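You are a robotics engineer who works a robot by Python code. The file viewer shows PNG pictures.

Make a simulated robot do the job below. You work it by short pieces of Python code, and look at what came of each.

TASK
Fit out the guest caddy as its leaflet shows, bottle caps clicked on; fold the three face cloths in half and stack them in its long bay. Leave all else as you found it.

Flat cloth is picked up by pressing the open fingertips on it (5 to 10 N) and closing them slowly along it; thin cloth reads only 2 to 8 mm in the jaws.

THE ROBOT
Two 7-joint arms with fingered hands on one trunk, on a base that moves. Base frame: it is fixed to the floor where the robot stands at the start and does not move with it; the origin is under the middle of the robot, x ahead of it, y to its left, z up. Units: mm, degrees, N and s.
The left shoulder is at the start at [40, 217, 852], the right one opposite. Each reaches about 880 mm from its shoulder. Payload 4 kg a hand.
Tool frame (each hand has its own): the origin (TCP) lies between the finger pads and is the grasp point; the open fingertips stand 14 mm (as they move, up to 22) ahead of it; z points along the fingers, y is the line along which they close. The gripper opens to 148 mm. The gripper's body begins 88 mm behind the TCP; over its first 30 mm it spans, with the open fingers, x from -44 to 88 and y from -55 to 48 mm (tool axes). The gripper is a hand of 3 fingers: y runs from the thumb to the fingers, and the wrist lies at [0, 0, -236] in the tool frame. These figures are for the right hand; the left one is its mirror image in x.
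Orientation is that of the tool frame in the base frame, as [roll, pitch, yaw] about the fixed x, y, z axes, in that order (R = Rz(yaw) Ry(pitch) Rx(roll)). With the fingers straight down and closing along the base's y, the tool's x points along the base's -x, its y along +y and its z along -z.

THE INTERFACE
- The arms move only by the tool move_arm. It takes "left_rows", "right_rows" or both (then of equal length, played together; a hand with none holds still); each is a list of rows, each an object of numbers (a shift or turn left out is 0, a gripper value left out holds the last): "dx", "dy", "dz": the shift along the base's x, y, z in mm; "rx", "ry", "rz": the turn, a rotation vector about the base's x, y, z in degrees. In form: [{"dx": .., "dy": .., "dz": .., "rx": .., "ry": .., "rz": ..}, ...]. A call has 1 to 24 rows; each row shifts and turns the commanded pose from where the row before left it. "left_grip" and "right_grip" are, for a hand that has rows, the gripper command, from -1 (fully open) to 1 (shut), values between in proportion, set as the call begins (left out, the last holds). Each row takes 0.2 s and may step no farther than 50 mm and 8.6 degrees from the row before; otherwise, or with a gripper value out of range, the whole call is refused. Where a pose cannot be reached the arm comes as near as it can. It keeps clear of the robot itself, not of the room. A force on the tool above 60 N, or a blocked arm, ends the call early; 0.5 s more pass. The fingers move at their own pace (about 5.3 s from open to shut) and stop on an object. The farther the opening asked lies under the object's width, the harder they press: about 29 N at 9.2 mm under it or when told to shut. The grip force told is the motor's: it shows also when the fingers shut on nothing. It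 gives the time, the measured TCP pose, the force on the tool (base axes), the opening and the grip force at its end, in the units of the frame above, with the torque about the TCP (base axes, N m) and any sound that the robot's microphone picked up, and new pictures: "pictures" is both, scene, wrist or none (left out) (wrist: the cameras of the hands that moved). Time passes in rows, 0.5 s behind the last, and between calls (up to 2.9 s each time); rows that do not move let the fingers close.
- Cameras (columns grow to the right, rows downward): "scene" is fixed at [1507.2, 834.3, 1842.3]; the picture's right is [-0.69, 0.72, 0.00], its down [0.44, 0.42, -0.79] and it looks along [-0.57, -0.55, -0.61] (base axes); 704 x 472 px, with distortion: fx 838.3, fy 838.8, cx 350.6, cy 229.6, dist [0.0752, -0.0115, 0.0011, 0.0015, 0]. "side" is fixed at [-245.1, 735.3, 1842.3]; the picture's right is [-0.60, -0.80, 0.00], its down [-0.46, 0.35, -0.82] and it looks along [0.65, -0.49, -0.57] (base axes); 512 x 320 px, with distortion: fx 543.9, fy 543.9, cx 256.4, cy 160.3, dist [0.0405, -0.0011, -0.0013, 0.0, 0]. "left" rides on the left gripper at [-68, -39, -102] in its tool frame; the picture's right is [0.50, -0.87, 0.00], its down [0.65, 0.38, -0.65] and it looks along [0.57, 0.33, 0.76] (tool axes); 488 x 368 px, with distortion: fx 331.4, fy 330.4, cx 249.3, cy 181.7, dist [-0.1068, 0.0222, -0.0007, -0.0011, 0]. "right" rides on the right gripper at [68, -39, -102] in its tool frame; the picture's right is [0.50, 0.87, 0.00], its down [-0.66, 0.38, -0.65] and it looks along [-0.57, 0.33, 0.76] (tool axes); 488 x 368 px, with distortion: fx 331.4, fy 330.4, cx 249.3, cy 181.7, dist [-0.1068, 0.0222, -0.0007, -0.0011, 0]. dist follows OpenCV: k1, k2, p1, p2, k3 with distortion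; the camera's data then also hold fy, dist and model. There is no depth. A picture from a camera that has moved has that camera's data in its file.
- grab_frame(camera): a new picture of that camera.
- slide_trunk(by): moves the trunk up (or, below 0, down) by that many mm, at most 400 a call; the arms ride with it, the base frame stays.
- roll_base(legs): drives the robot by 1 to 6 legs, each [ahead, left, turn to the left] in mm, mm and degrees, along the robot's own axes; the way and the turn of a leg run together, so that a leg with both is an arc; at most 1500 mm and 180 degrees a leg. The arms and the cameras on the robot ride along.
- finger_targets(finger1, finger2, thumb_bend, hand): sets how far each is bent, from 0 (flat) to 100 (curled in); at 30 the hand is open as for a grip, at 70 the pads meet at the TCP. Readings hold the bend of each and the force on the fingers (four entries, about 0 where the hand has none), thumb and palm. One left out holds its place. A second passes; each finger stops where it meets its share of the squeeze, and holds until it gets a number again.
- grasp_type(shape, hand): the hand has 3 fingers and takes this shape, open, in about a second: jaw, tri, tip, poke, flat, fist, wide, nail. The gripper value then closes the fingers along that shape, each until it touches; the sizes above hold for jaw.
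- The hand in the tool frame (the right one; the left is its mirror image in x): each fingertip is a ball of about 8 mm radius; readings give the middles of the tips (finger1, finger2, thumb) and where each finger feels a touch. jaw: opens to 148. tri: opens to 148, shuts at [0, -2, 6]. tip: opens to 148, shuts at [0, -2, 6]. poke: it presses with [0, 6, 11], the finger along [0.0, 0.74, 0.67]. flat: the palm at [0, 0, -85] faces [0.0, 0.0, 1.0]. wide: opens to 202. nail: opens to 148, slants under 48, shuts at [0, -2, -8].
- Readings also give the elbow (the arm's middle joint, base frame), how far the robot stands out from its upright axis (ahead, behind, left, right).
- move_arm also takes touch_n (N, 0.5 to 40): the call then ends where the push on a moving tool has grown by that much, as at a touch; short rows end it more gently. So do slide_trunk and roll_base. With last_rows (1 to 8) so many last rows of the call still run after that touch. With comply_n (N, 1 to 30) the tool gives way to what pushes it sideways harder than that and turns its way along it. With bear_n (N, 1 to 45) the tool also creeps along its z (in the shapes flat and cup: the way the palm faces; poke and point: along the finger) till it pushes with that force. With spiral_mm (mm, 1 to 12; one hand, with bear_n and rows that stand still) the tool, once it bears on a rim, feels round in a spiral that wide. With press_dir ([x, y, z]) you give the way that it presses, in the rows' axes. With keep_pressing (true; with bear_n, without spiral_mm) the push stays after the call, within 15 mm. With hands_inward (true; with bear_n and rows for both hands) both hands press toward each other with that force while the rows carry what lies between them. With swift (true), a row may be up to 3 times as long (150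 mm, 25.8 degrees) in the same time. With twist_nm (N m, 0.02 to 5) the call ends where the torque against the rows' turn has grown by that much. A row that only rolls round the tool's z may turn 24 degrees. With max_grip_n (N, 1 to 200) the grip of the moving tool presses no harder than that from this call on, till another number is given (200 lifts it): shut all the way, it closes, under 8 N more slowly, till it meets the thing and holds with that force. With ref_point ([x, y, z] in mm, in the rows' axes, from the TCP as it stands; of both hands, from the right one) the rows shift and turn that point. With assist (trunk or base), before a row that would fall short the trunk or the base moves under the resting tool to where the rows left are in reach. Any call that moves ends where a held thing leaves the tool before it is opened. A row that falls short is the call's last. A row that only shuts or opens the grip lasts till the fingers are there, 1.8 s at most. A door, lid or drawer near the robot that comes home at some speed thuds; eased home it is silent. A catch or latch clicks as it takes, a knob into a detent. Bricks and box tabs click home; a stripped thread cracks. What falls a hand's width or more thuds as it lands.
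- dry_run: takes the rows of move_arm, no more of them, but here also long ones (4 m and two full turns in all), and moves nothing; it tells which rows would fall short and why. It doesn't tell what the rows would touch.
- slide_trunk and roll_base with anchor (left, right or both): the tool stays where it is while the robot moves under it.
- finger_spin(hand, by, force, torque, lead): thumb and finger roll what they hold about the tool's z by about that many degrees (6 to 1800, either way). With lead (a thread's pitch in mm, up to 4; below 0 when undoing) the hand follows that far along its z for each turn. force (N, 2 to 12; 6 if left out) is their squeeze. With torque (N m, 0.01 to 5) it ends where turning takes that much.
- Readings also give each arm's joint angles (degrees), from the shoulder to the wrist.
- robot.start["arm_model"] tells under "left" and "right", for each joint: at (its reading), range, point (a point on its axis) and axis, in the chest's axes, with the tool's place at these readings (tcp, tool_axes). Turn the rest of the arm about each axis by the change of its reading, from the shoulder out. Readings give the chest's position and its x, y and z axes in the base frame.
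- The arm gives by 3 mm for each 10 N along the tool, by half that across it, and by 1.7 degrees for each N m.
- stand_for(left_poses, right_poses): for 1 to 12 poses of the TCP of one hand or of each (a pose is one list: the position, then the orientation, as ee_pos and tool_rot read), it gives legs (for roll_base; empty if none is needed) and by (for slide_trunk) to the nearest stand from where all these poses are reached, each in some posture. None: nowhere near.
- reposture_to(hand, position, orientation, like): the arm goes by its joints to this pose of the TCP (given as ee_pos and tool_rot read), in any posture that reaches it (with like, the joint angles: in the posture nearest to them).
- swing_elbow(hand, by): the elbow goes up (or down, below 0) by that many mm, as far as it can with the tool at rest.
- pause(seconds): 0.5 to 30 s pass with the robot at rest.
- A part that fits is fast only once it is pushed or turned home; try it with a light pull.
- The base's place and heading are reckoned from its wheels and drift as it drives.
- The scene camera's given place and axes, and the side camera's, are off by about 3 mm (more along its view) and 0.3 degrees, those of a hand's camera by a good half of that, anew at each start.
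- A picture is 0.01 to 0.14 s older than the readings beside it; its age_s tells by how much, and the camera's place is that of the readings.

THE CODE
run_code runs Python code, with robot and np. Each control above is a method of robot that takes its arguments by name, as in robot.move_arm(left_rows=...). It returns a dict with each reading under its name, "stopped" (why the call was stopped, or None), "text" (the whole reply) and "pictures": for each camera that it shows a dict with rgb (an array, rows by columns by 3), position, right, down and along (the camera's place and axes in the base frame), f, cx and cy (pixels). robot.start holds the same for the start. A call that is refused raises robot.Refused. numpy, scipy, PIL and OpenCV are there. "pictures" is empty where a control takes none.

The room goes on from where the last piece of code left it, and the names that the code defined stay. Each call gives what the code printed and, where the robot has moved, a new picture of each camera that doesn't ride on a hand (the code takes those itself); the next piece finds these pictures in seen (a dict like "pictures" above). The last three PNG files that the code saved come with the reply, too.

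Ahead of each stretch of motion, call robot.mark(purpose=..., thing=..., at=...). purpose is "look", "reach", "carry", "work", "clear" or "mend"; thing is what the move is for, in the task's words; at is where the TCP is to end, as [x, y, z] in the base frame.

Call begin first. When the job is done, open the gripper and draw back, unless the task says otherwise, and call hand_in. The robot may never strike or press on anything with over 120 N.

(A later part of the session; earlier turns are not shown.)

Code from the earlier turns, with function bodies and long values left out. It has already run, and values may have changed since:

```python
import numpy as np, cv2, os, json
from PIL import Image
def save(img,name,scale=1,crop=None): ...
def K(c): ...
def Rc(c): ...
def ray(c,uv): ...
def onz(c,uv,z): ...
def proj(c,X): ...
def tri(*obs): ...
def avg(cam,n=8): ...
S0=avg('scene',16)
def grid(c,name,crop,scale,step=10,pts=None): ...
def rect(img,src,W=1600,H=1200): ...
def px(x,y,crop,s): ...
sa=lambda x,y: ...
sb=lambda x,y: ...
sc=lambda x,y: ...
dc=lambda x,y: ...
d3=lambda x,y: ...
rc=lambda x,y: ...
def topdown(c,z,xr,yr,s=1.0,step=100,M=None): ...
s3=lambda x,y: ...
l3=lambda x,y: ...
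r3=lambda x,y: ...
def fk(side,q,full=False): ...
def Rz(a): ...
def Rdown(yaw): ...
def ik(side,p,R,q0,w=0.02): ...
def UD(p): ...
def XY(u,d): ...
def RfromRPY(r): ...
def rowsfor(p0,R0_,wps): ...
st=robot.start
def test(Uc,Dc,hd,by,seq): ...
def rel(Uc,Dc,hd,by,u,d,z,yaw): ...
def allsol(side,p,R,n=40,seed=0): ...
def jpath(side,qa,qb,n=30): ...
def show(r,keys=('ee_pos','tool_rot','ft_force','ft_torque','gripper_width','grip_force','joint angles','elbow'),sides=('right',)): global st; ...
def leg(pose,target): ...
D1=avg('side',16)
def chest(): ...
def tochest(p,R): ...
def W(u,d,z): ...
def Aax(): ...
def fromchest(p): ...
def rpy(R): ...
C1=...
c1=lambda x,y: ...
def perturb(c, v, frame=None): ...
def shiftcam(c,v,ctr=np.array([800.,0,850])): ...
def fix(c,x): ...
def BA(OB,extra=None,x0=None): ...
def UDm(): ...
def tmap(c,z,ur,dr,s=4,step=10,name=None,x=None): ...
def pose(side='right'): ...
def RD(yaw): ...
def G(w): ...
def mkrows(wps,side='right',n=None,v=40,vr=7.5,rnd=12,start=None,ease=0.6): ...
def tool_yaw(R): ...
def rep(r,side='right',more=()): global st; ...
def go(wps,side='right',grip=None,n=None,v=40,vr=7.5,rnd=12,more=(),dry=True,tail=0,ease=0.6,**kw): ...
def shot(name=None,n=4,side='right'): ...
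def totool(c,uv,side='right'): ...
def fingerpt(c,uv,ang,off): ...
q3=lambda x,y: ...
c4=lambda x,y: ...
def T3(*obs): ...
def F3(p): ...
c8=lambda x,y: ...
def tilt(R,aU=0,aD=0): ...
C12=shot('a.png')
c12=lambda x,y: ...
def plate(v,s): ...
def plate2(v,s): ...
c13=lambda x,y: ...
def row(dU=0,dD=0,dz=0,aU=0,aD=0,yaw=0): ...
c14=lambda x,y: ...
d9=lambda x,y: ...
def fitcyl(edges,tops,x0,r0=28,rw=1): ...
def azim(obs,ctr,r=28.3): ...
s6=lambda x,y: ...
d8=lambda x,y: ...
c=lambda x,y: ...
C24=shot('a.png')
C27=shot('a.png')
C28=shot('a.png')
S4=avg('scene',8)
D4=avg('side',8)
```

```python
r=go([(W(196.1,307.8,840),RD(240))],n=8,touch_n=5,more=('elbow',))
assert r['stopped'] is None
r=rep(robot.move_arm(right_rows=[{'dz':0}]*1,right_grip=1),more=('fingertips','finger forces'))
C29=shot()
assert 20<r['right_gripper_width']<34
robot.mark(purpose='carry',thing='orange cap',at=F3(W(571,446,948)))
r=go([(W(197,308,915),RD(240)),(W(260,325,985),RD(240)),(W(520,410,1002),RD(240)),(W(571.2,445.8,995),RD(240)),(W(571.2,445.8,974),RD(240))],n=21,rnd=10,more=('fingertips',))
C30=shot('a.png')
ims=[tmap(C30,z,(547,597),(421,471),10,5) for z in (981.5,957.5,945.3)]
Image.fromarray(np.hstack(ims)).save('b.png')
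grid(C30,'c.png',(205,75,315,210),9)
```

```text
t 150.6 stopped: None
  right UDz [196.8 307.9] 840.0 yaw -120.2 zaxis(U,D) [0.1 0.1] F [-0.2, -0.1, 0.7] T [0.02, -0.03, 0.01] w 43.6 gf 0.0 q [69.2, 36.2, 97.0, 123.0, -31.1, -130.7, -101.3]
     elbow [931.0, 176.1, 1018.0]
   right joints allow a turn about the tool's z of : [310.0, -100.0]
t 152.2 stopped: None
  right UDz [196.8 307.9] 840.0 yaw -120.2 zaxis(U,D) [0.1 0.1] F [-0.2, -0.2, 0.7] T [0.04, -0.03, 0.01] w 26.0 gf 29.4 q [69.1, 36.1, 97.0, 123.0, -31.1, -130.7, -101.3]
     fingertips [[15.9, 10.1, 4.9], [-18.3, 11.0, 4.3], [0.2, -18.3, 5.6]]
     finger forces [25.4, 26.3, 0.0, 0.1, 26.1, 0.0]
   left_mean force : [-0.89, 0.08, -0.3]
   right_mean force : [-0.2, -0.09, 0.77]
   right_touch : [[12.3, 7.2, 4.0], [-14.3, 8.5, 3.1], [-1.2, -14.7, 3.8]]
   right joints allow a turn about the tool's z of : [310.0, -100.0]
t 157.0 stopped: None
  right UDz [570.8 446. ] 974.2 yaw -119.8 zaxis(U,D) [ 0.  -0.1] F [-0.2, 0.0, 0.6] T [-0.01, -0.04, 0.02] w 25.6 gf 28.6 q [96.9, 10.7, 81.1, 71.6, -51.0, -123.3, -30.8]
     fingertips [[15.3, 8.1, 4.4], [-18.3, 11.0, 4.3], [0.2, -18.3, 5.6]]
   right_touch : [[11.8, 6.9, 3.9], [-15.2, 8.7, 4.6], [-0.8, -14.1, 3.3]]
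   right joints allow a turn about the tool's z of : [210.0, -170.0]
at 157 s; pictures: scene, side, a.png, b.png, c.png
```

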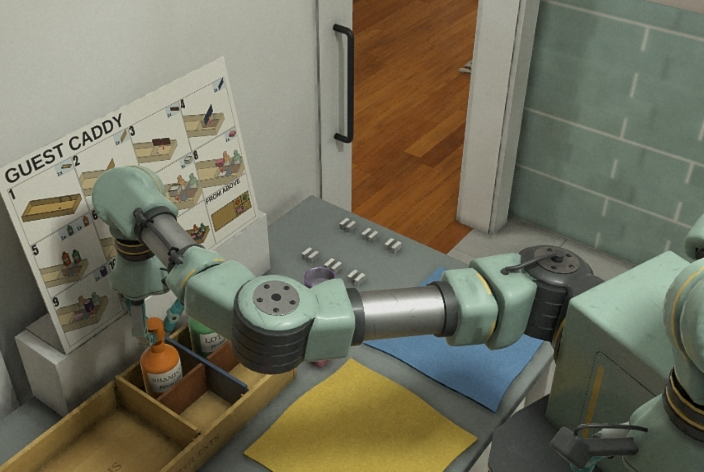

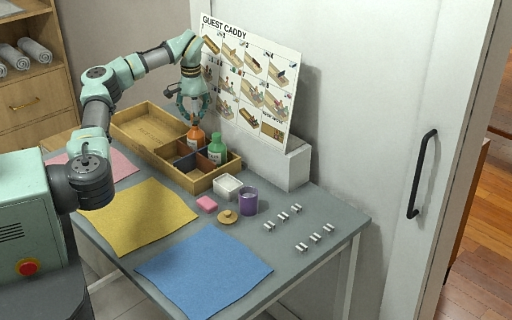

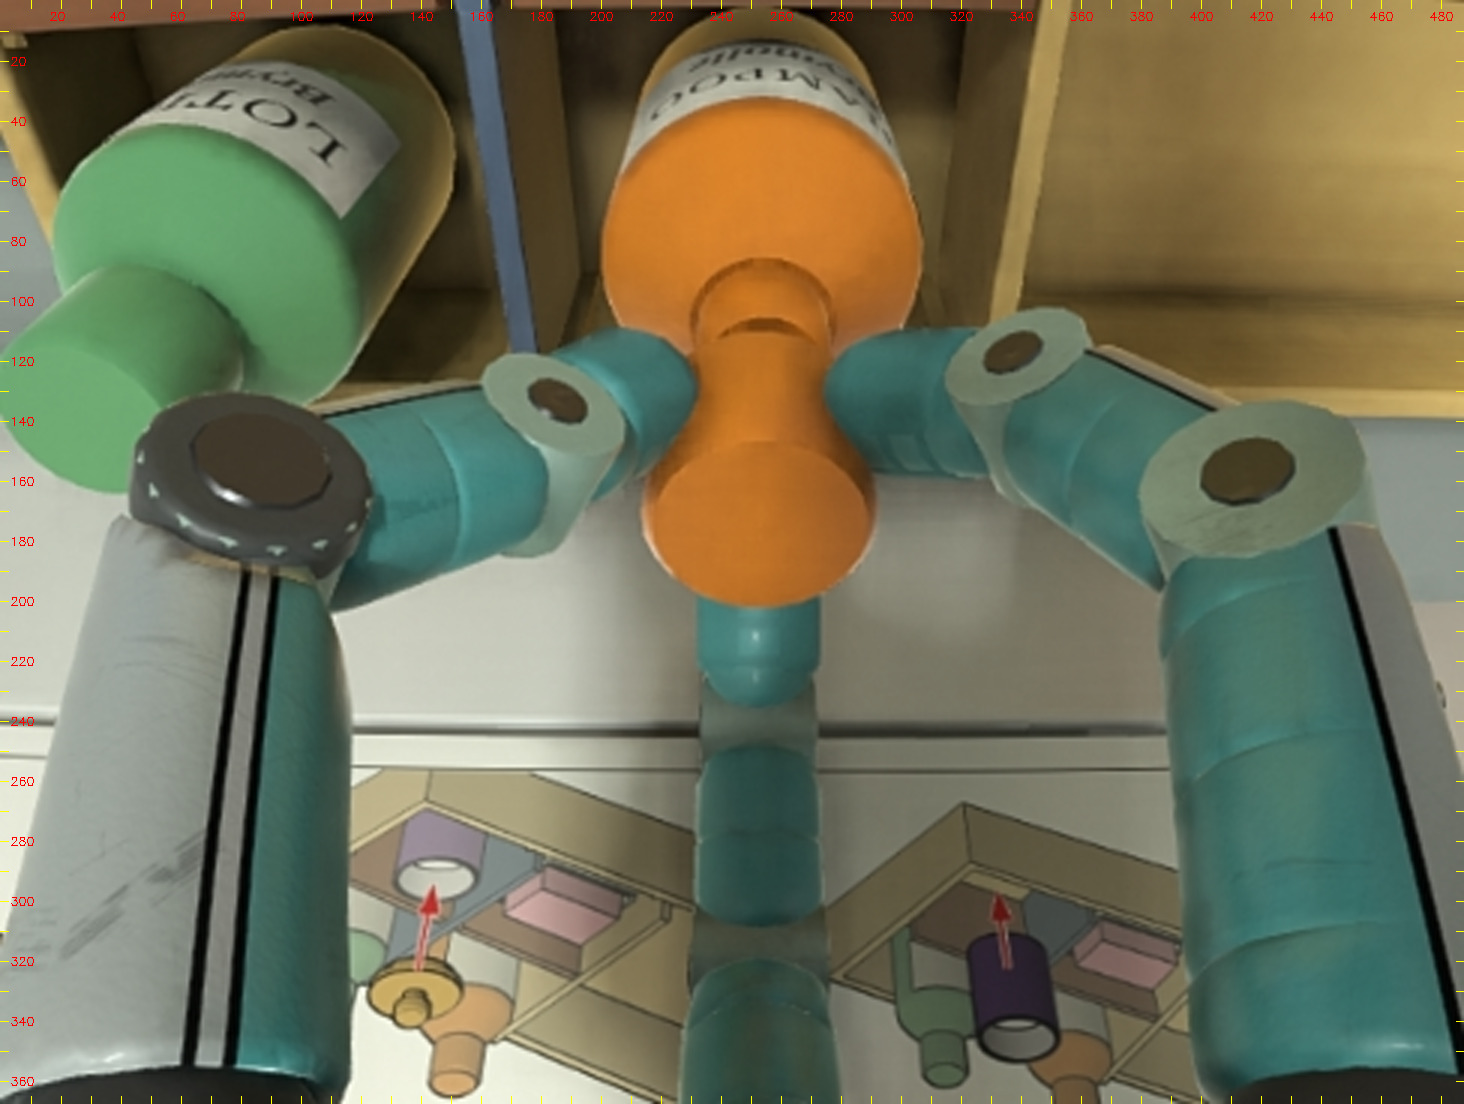

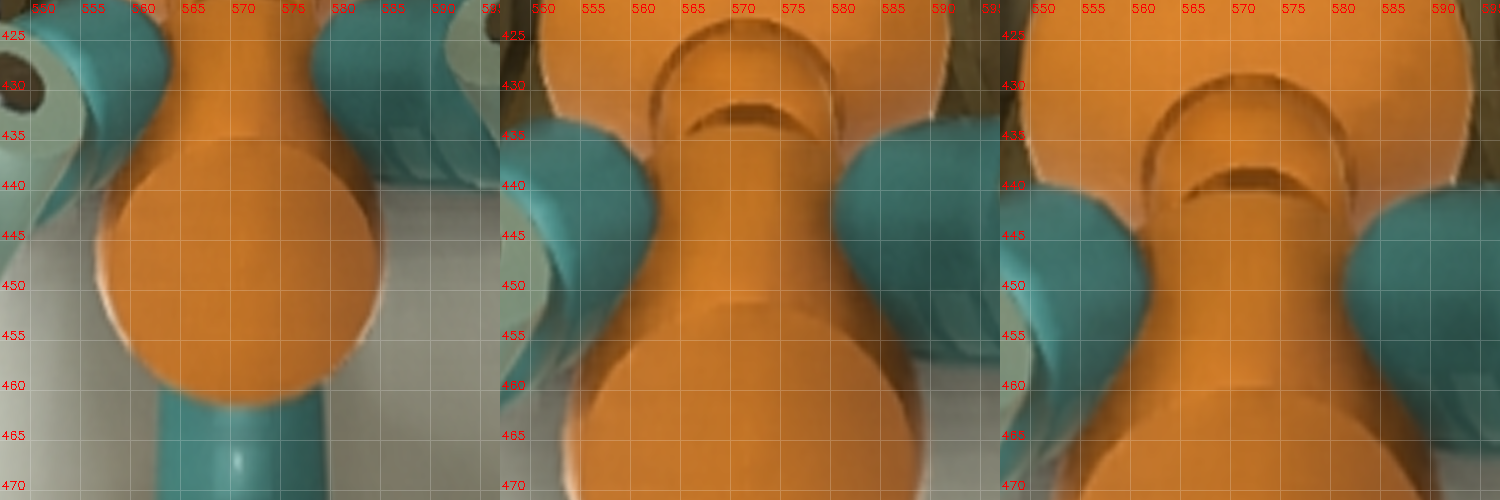

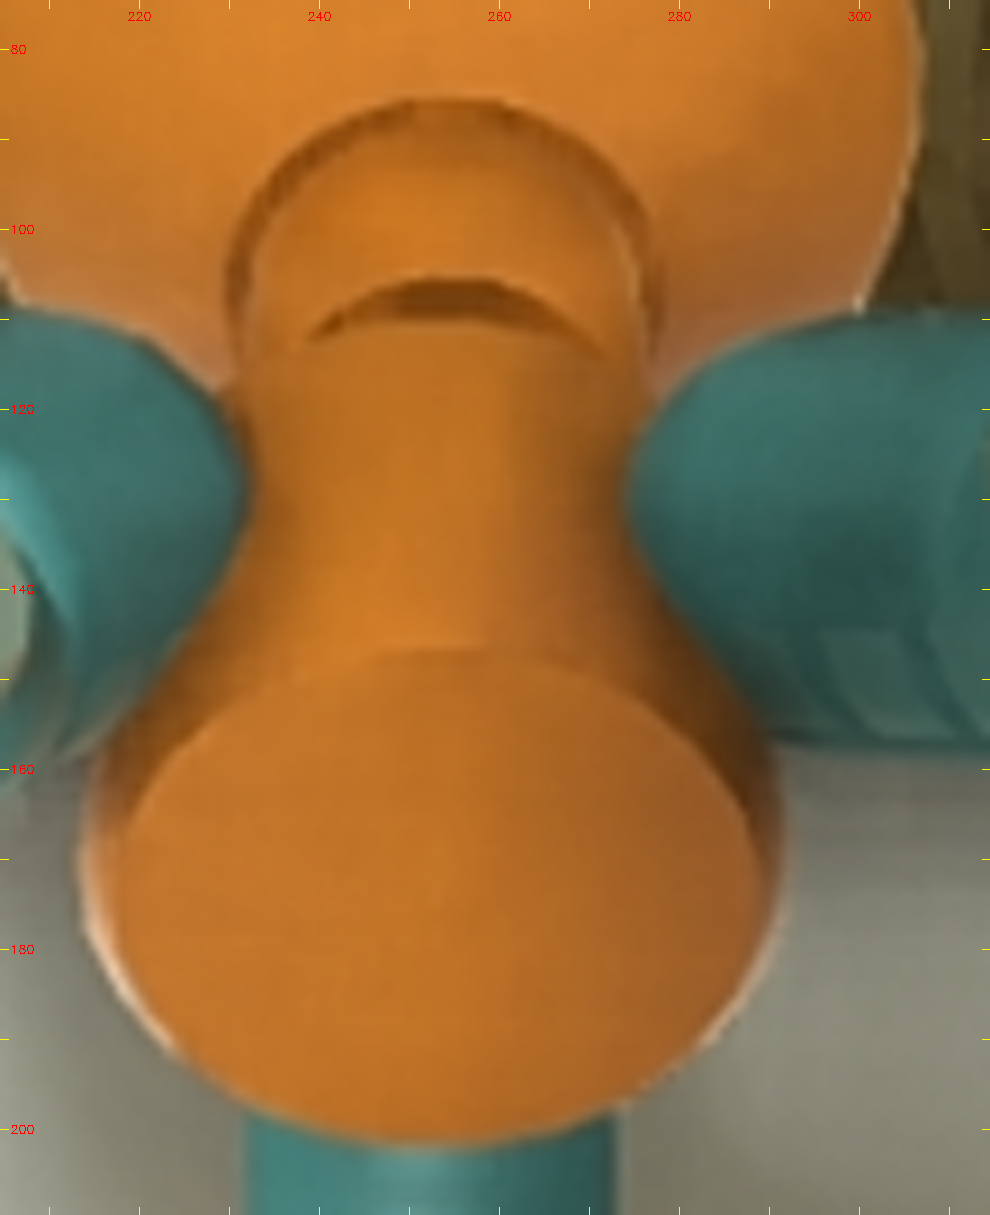

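```python
robot.mark(purpose='work',thing='orange cap',at=F3(W(571.7,444.9,947)))
rows=[row(dU=.5,dD=-.7,dz=-2,aD=.5),row(dU=.3,dD=-.5,dz=-3,aD=.5)]+[row(dz=-3)]*3+[row(dz=-2)]*11
r=rep(robot.move_arm(right_rows=rows,touch_n=14))
C31=shot('a.png')
```

```text
t 160.9 stopped: stopped in row 16 (right hand): the force on the tool changed by as much as was asked; the commanded pose now lies on the row's line, as far along as the tool got
  right UDz [571.7 444.2] 948.2 yaw -119.7 zaxis(U,D) [-0.1  0.6] F [-0.4, 1.5, 3.9] T [0.09, 0.0, 0.0] w 26.4 gf 28.7 q [93.5, 9.8, 81.5, 73.8, -49.4, -121.0, -33.0]
   right_touch : [[12.0, 7.3, 4.2], [-14.7, 7.9, 4.2], [-0.7, -13.7, 5.2]]
   right joints allow a turn about the tool's z of : [210.0, -170.0]
   heard : snap
   stopped in row 16 (right hand) : the force on the tool changed by as much as was asked; the commanded pose now lies on the row's line, as far along as the tool got
at 161 s; pictures: scene, side, a.png
```

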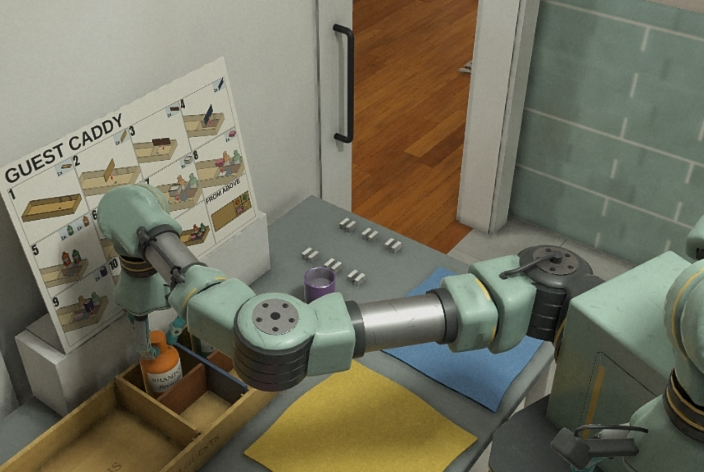

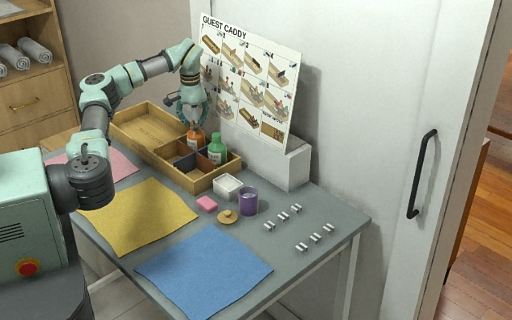

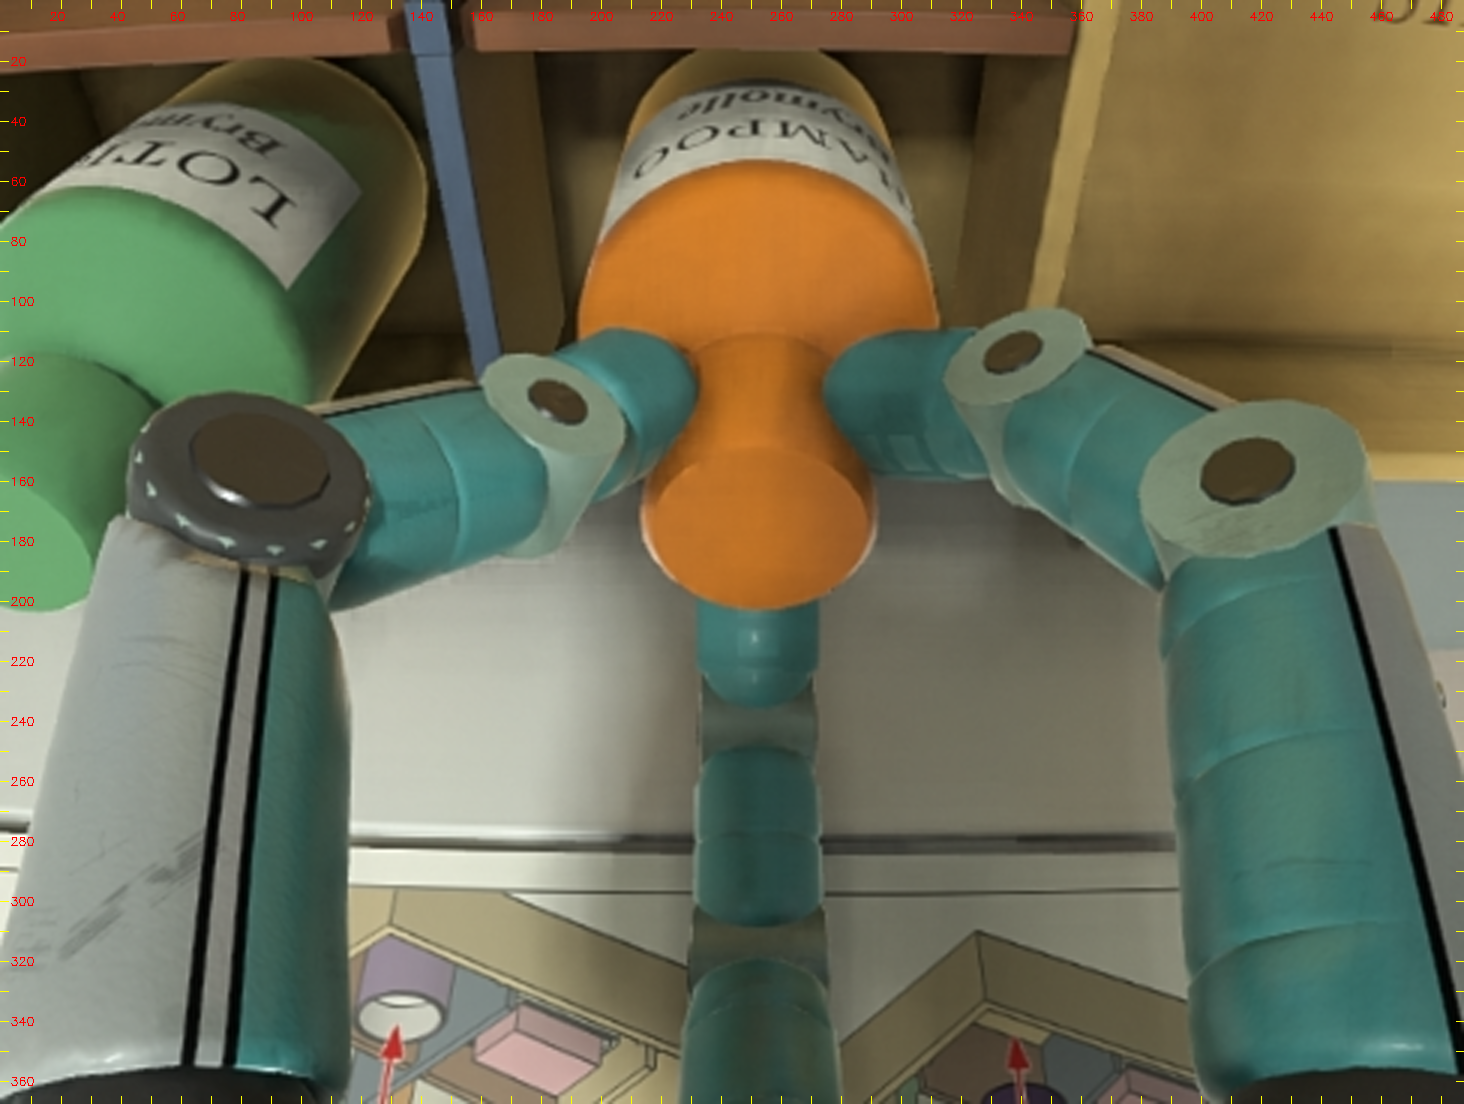

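```python
r=rep(robot.move_arm(right_rows=[row(dz=3)]*2+[row()]*2))
a=tmap(C1,860.5,(305,410),(350,440),8,5); b=tmap(S0,860.5,(305,410),(350,440),8,5)
Image.fromarray(np.hstack([a,b])).save('a.png')
a=tmap(D1,860.5,(305,410),(350,440),8,5); b=tmap(C24,860.5,(305,410),(350,440),8,5)
Image.fromarray(np.hstack([a,b])).save('b.png')
a=tmap(C27,860.5,(305,410),(350,440),8,5); b=tmap(C12,860.5,(305,410),(350,440),8,5)
Image.fromarray(np.hstack([a,b])).save('c.png')
```

```text
t 161.7 stopped: None
  right UDz [570.8 444.8] 951.8 yaw -119.7 zaxis(U,D) [-0.   0.7] F [0.1, 0.2, -2.1] T [-0.01, 0.02, 0.01] w 26.0 gf 28.8 q [93.9, 9.7, 81.3, 74.1, -49.5, -121.3, -33.0]
   left_mean force : [-1.06, 0.52, -0.26]
   right_mean force : [-0.01, 0.05, -2.06]
   right_touch : [[12.6, 6.4, 3.8], [-15.3, 7.7, 4.5], [-0.3, -14.7, 4.7]]
   right joints allow a turn about the tool's z of : [210.0, -170.0]
at 162 s; pictures: scene, side, a.png, b.png, c.png
```

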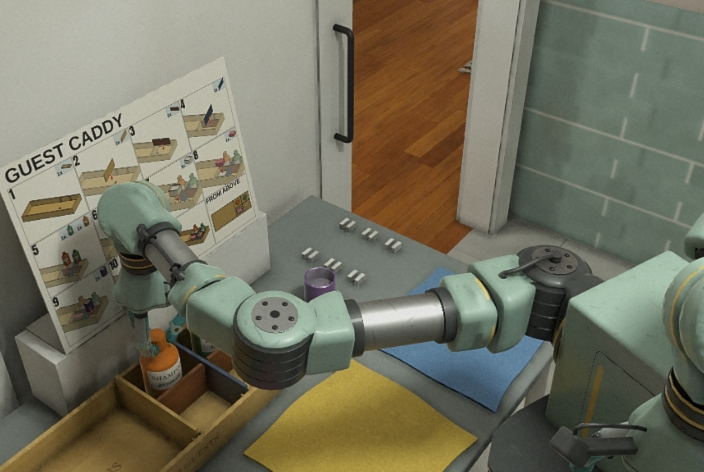

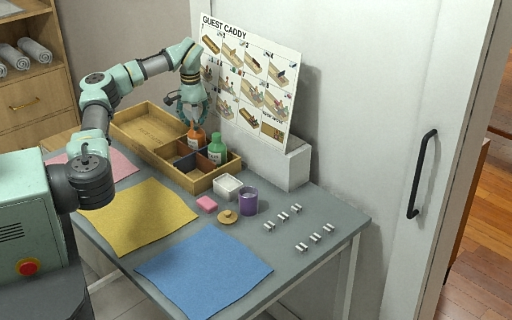

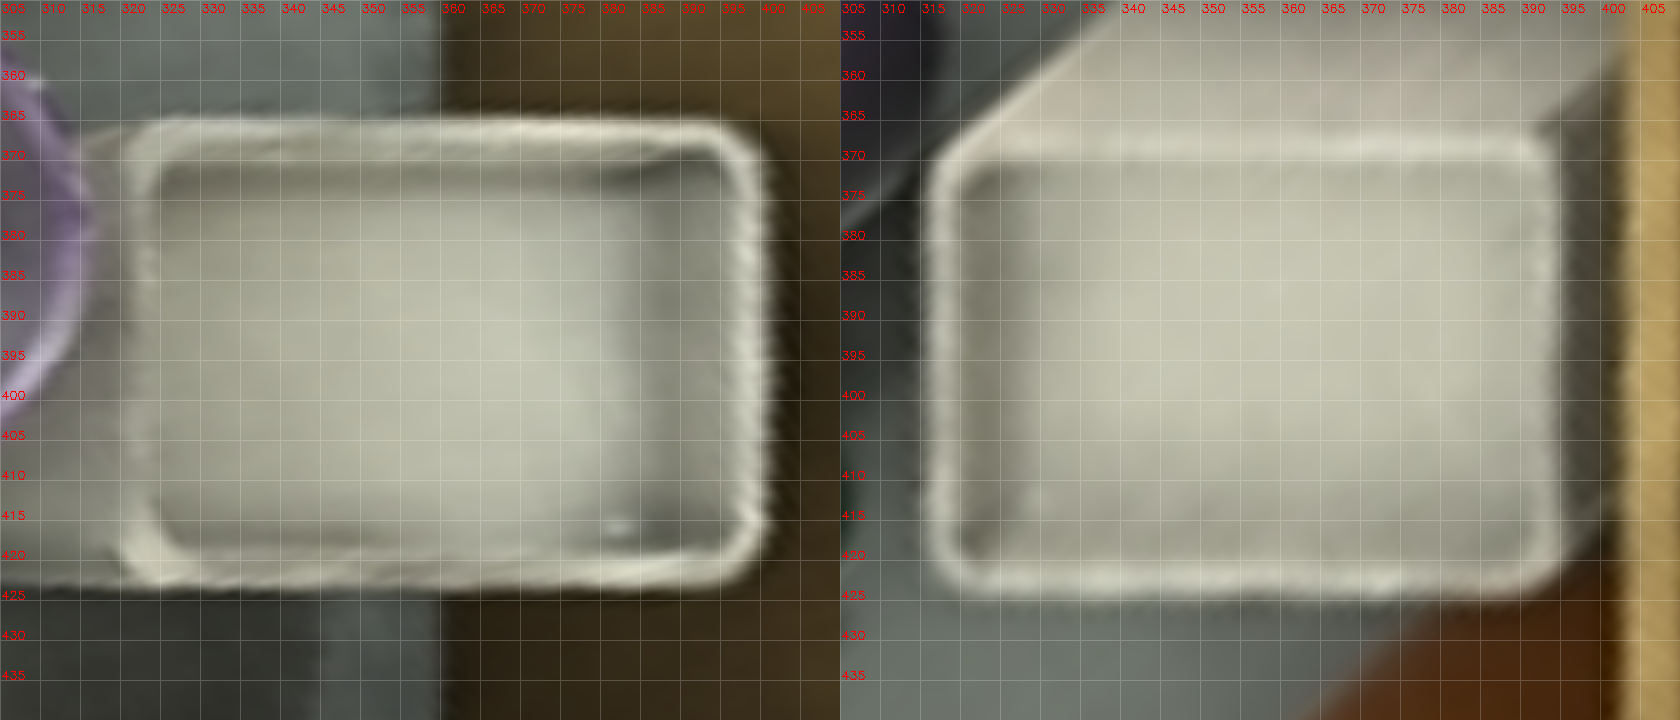

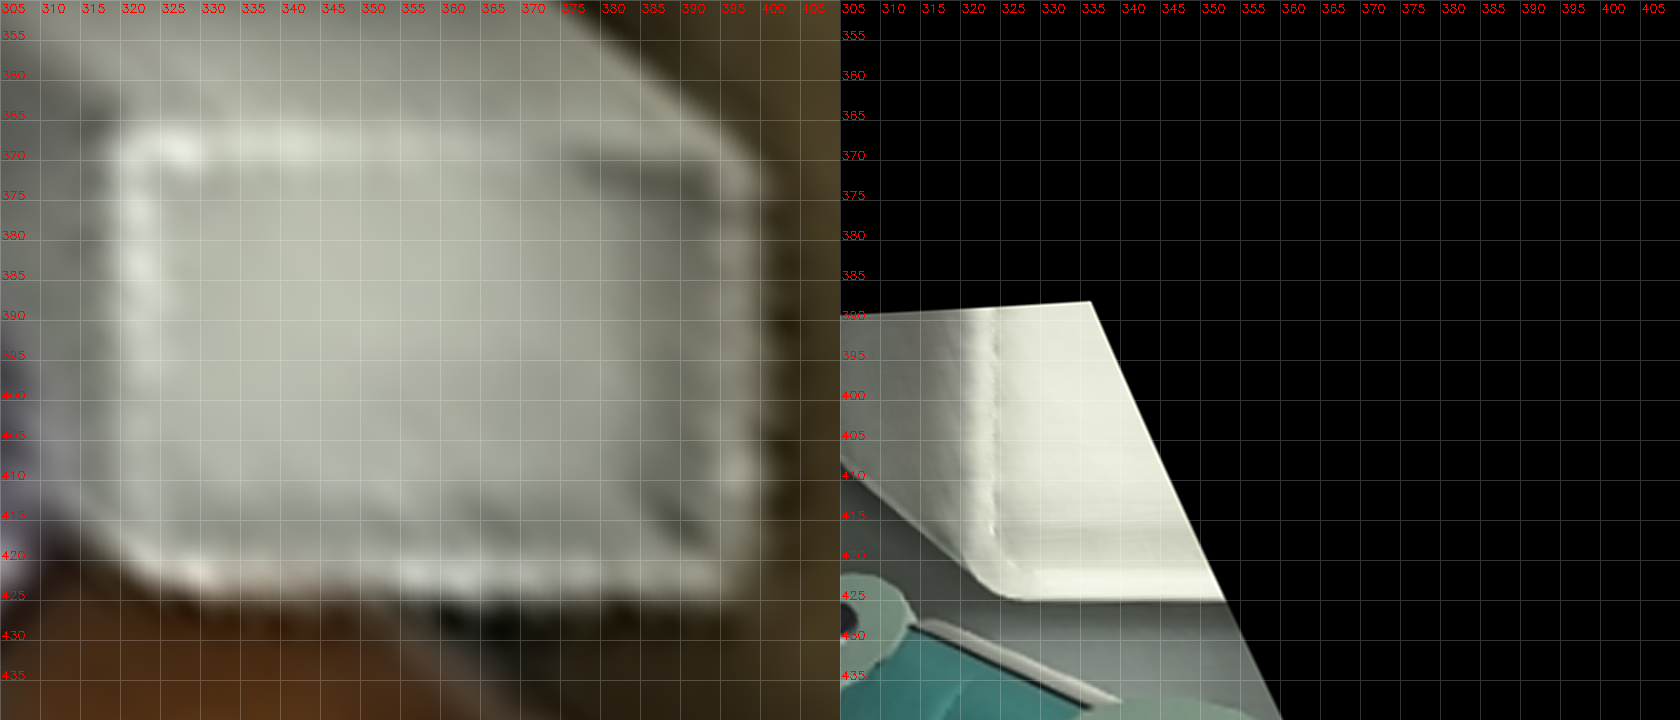

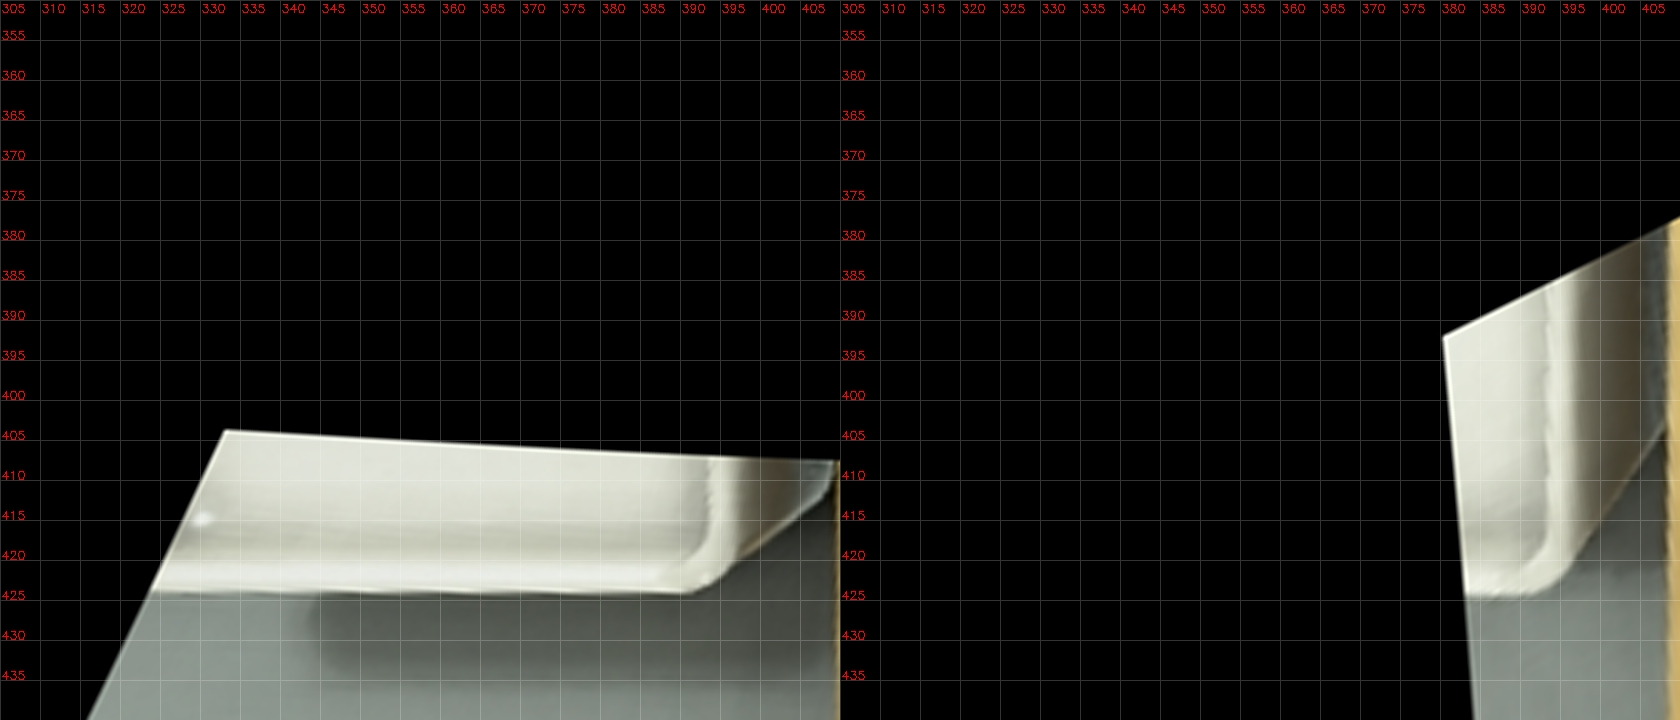

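```python
r=rep(robot.move_arm(right_rows=[row(dz=-2.2)]*2))
robot.mark(purpose='clear',thing='orange cap',at=F3(W(571,444,990)))
r=rep(robot.finger_targets(finger1=53.5,finger2=53.5,thumb_bend=40,hand='right'),more=('fingertips','bend'))
robot.mark(purpose='reach',thing='soap dish',at=F3(W(353.7,416.3,863.5)))
r=go([(W(571,444,990),RD(240)),(W(530,425,1003),RD(230)),(W(385,410,995),RD(187)),(W(353.7,416.3,960),RD(180)),(W(353.7,416.3,897),RD(180))],n=18,rnd=10,more=('fingertips','elbow'))
C32=shot('a.png')
tmap(C32,863.5,(305,425),(350,450),10,5,'b.png')
q3=lambda x,y:px(x,y,(0,0),3)
```

```text
t 162.5 stopped: None
  right UDz [571.5 444.7] 949.1 yaw -119.7 zaxis(U,D) [-0.1  0.8] F [-0.1, -0.3, 0.3] T [-0.01, 0.06, 0.01] w 26.0 gf 28.8 q [93.6, 9.7, 81.4, 74.0, -49.4, -121.0, -33.1]
   right_touch : [[11.7, 6.7, 4.5], [-15.5, 7.2, 4.1], [-0.8, -14.1, 3.6]]
   right joints allow a turn about the tool's z of : [210.0, -170.0]
t 163.7 stopped: None
  right UDz [571.2 444.3] 948.4 yaw -119.7 zaxis(U,D) [-0.1  0.8] F [0.1, -0.4, 0.5] T [0.07, 0.02, 0.02] w 75.2 gf 0.1 q [93.5, 9.6, 81.4, 74.2, -49.3, -121.0, -33.2]
     fingertips [[34.8, 20.0, 5.7], [-34.4, 19.8, 6.0], [0.5, -63.0, 6.7]]
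     bend [53.0, 53.0, 42.0]
   left_mean force : [-1.02, 0.52, -0.23]
   right_mean force : [0.01, -0.38, 0.72]
t 167.8 stopped: None
  right UDz [354.  416.2] 896.6 yaw -180.0 zaxis(U,D) [0.1 0.1] F [-0.2, -0.2, 0.5] T [0.04, -0.03, 0.01] w 74.8 gf 0.1 q [90.3, 21.9, 87.3, 101.6, -53.3, -113.2, -16.6]
     fingertips [[34.3, 18.7, 6.0], [-34.4, 19.8, 6.0], [0.5, -63.0, 6.7]]
     elbow [1016.0, 234.0, 1122.0]
   right joints allow a turn about the tool's z of : [190.0, -190.0]
at 168 s; pictures: scene, side, a.png, b.png
```

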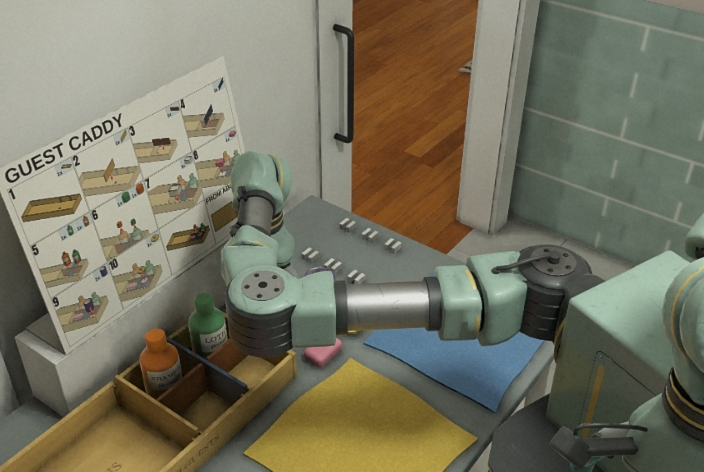

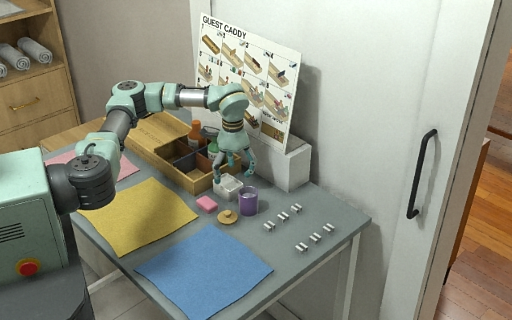

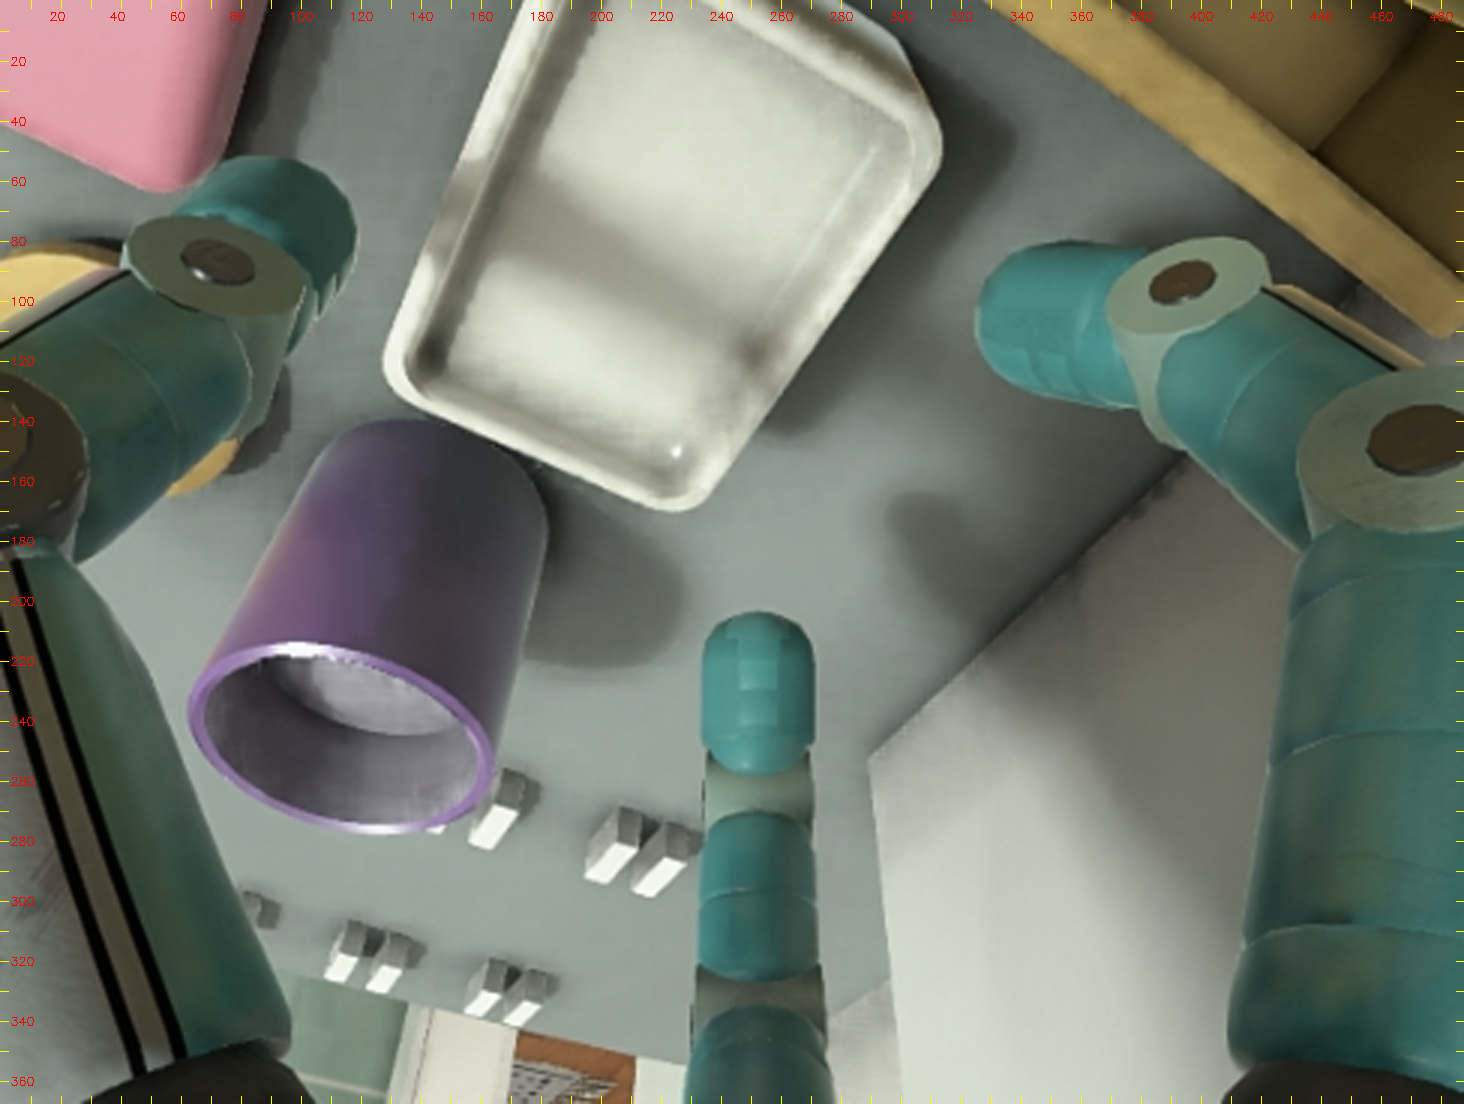

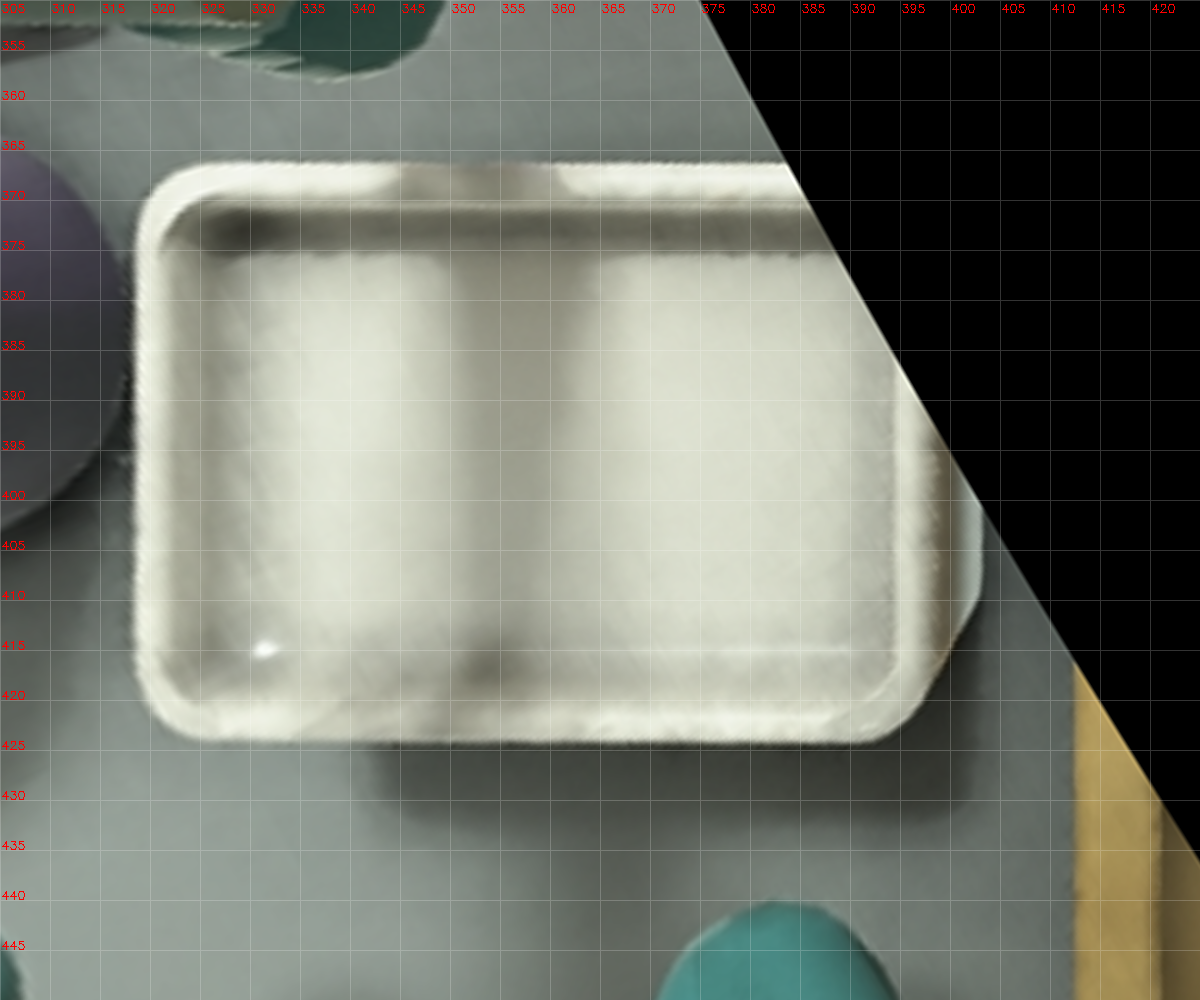

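```python
print('f1 distal',fingerpt(C32,q3(1182,281),30,9.5),'mid',fingerpt(C32,q3(1422,440),30,10.5),'thumb distal',fingerpt(C32,q3(218,261),-90,9.5))
print('w44: f1 distal',fingerpt(C28,q3(1098,314),30,9.5),'thumb',fingerpt(C28,q3(471,362),-90,9.5))
print('dish top z',T3((C32,q3(677,510)),(C24,q3(1275,297))) , T3((C32,q3(388,372)),sa(692,872)))
```

```text
f1 distal (np.float64(53.8), np.float64(-14.3)) mid (np.float64(60.4), np.float64(-47.3)) thumb distal (np.float64(62.3), np.float64(-18.3))
w44: f1 distal (np.float64(45.1), np.float64(-12.8)) thumb (np.float64(38.3), np.float64(-16.5))
dish top z (array([322.2, 420.8]), np.float64(866.5), [0.9, 0.9]) (array([322.8, 368. ]), np.float64(866.4), [1.5, 1.5])
at 168 s; pictures: none, as the robot has not moved
```

```python
r=go([(W(353.7,416.3,863.5),RD(180))],n=8,touch_n=4)
assert r['stopped'] is None
r=rep(robot.finger_targets(finger1=64,finger2=64,thumb_bend=52,hand='right'),more=('fingertips','bend','finger forces'))
C33=shot('a.png')
tmap(C33,863.5,(305,425),(350,450),10,5,'b.png');
```

```text
t 169.9 stopped: None
  right UDz [353.8 417. ] 863.7 yaw -180.0 zaxis(U,D) [0.1 0.1] F [-0.1, -0.3, 0.8] T [0.06, -0.01, 0.03] w 74.8 gf 0.2 q [87.0, 21.9, 90.3, 101.4, -50.8, -111.5, -17.3]
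   right joints allow a turn about the tool's z of : [200.0, -200.0]
t 171.0 stopped: None
  right UDz [354.  415.4] 865.9 yaw -180.0 zaxis(U,D) [0. 0.] F [-0.6, 2.4, 5.5] T [0.04, -0.01, 0.03] w 57.6 gf 19.5 q [87.1, 21.8, 90.1, 101.5, -51.0, -111.7, -17.2]
     fingertips [[25.5, 19.4, 10.1], [-26.3, 20.4, 11.0], [0.1, -48.2, 6.1]]
     bend [56.0, 56.0, 49.0]
     finger forces [8.8, 8.9, 0.0, 0.0, 20.5, 0.0]
   left_mean force : [-1.06, 0.0, -0.22]
   right_mean force : [-0.2, 1.61, 3.32]
   right_touch : [[25.6, 13.7, 9.4], [-26.0, 13.5, 10.3], [0.5, -43.8, 6.4]]
at 171 s; pictures: scene, side, a.png, b.png
```

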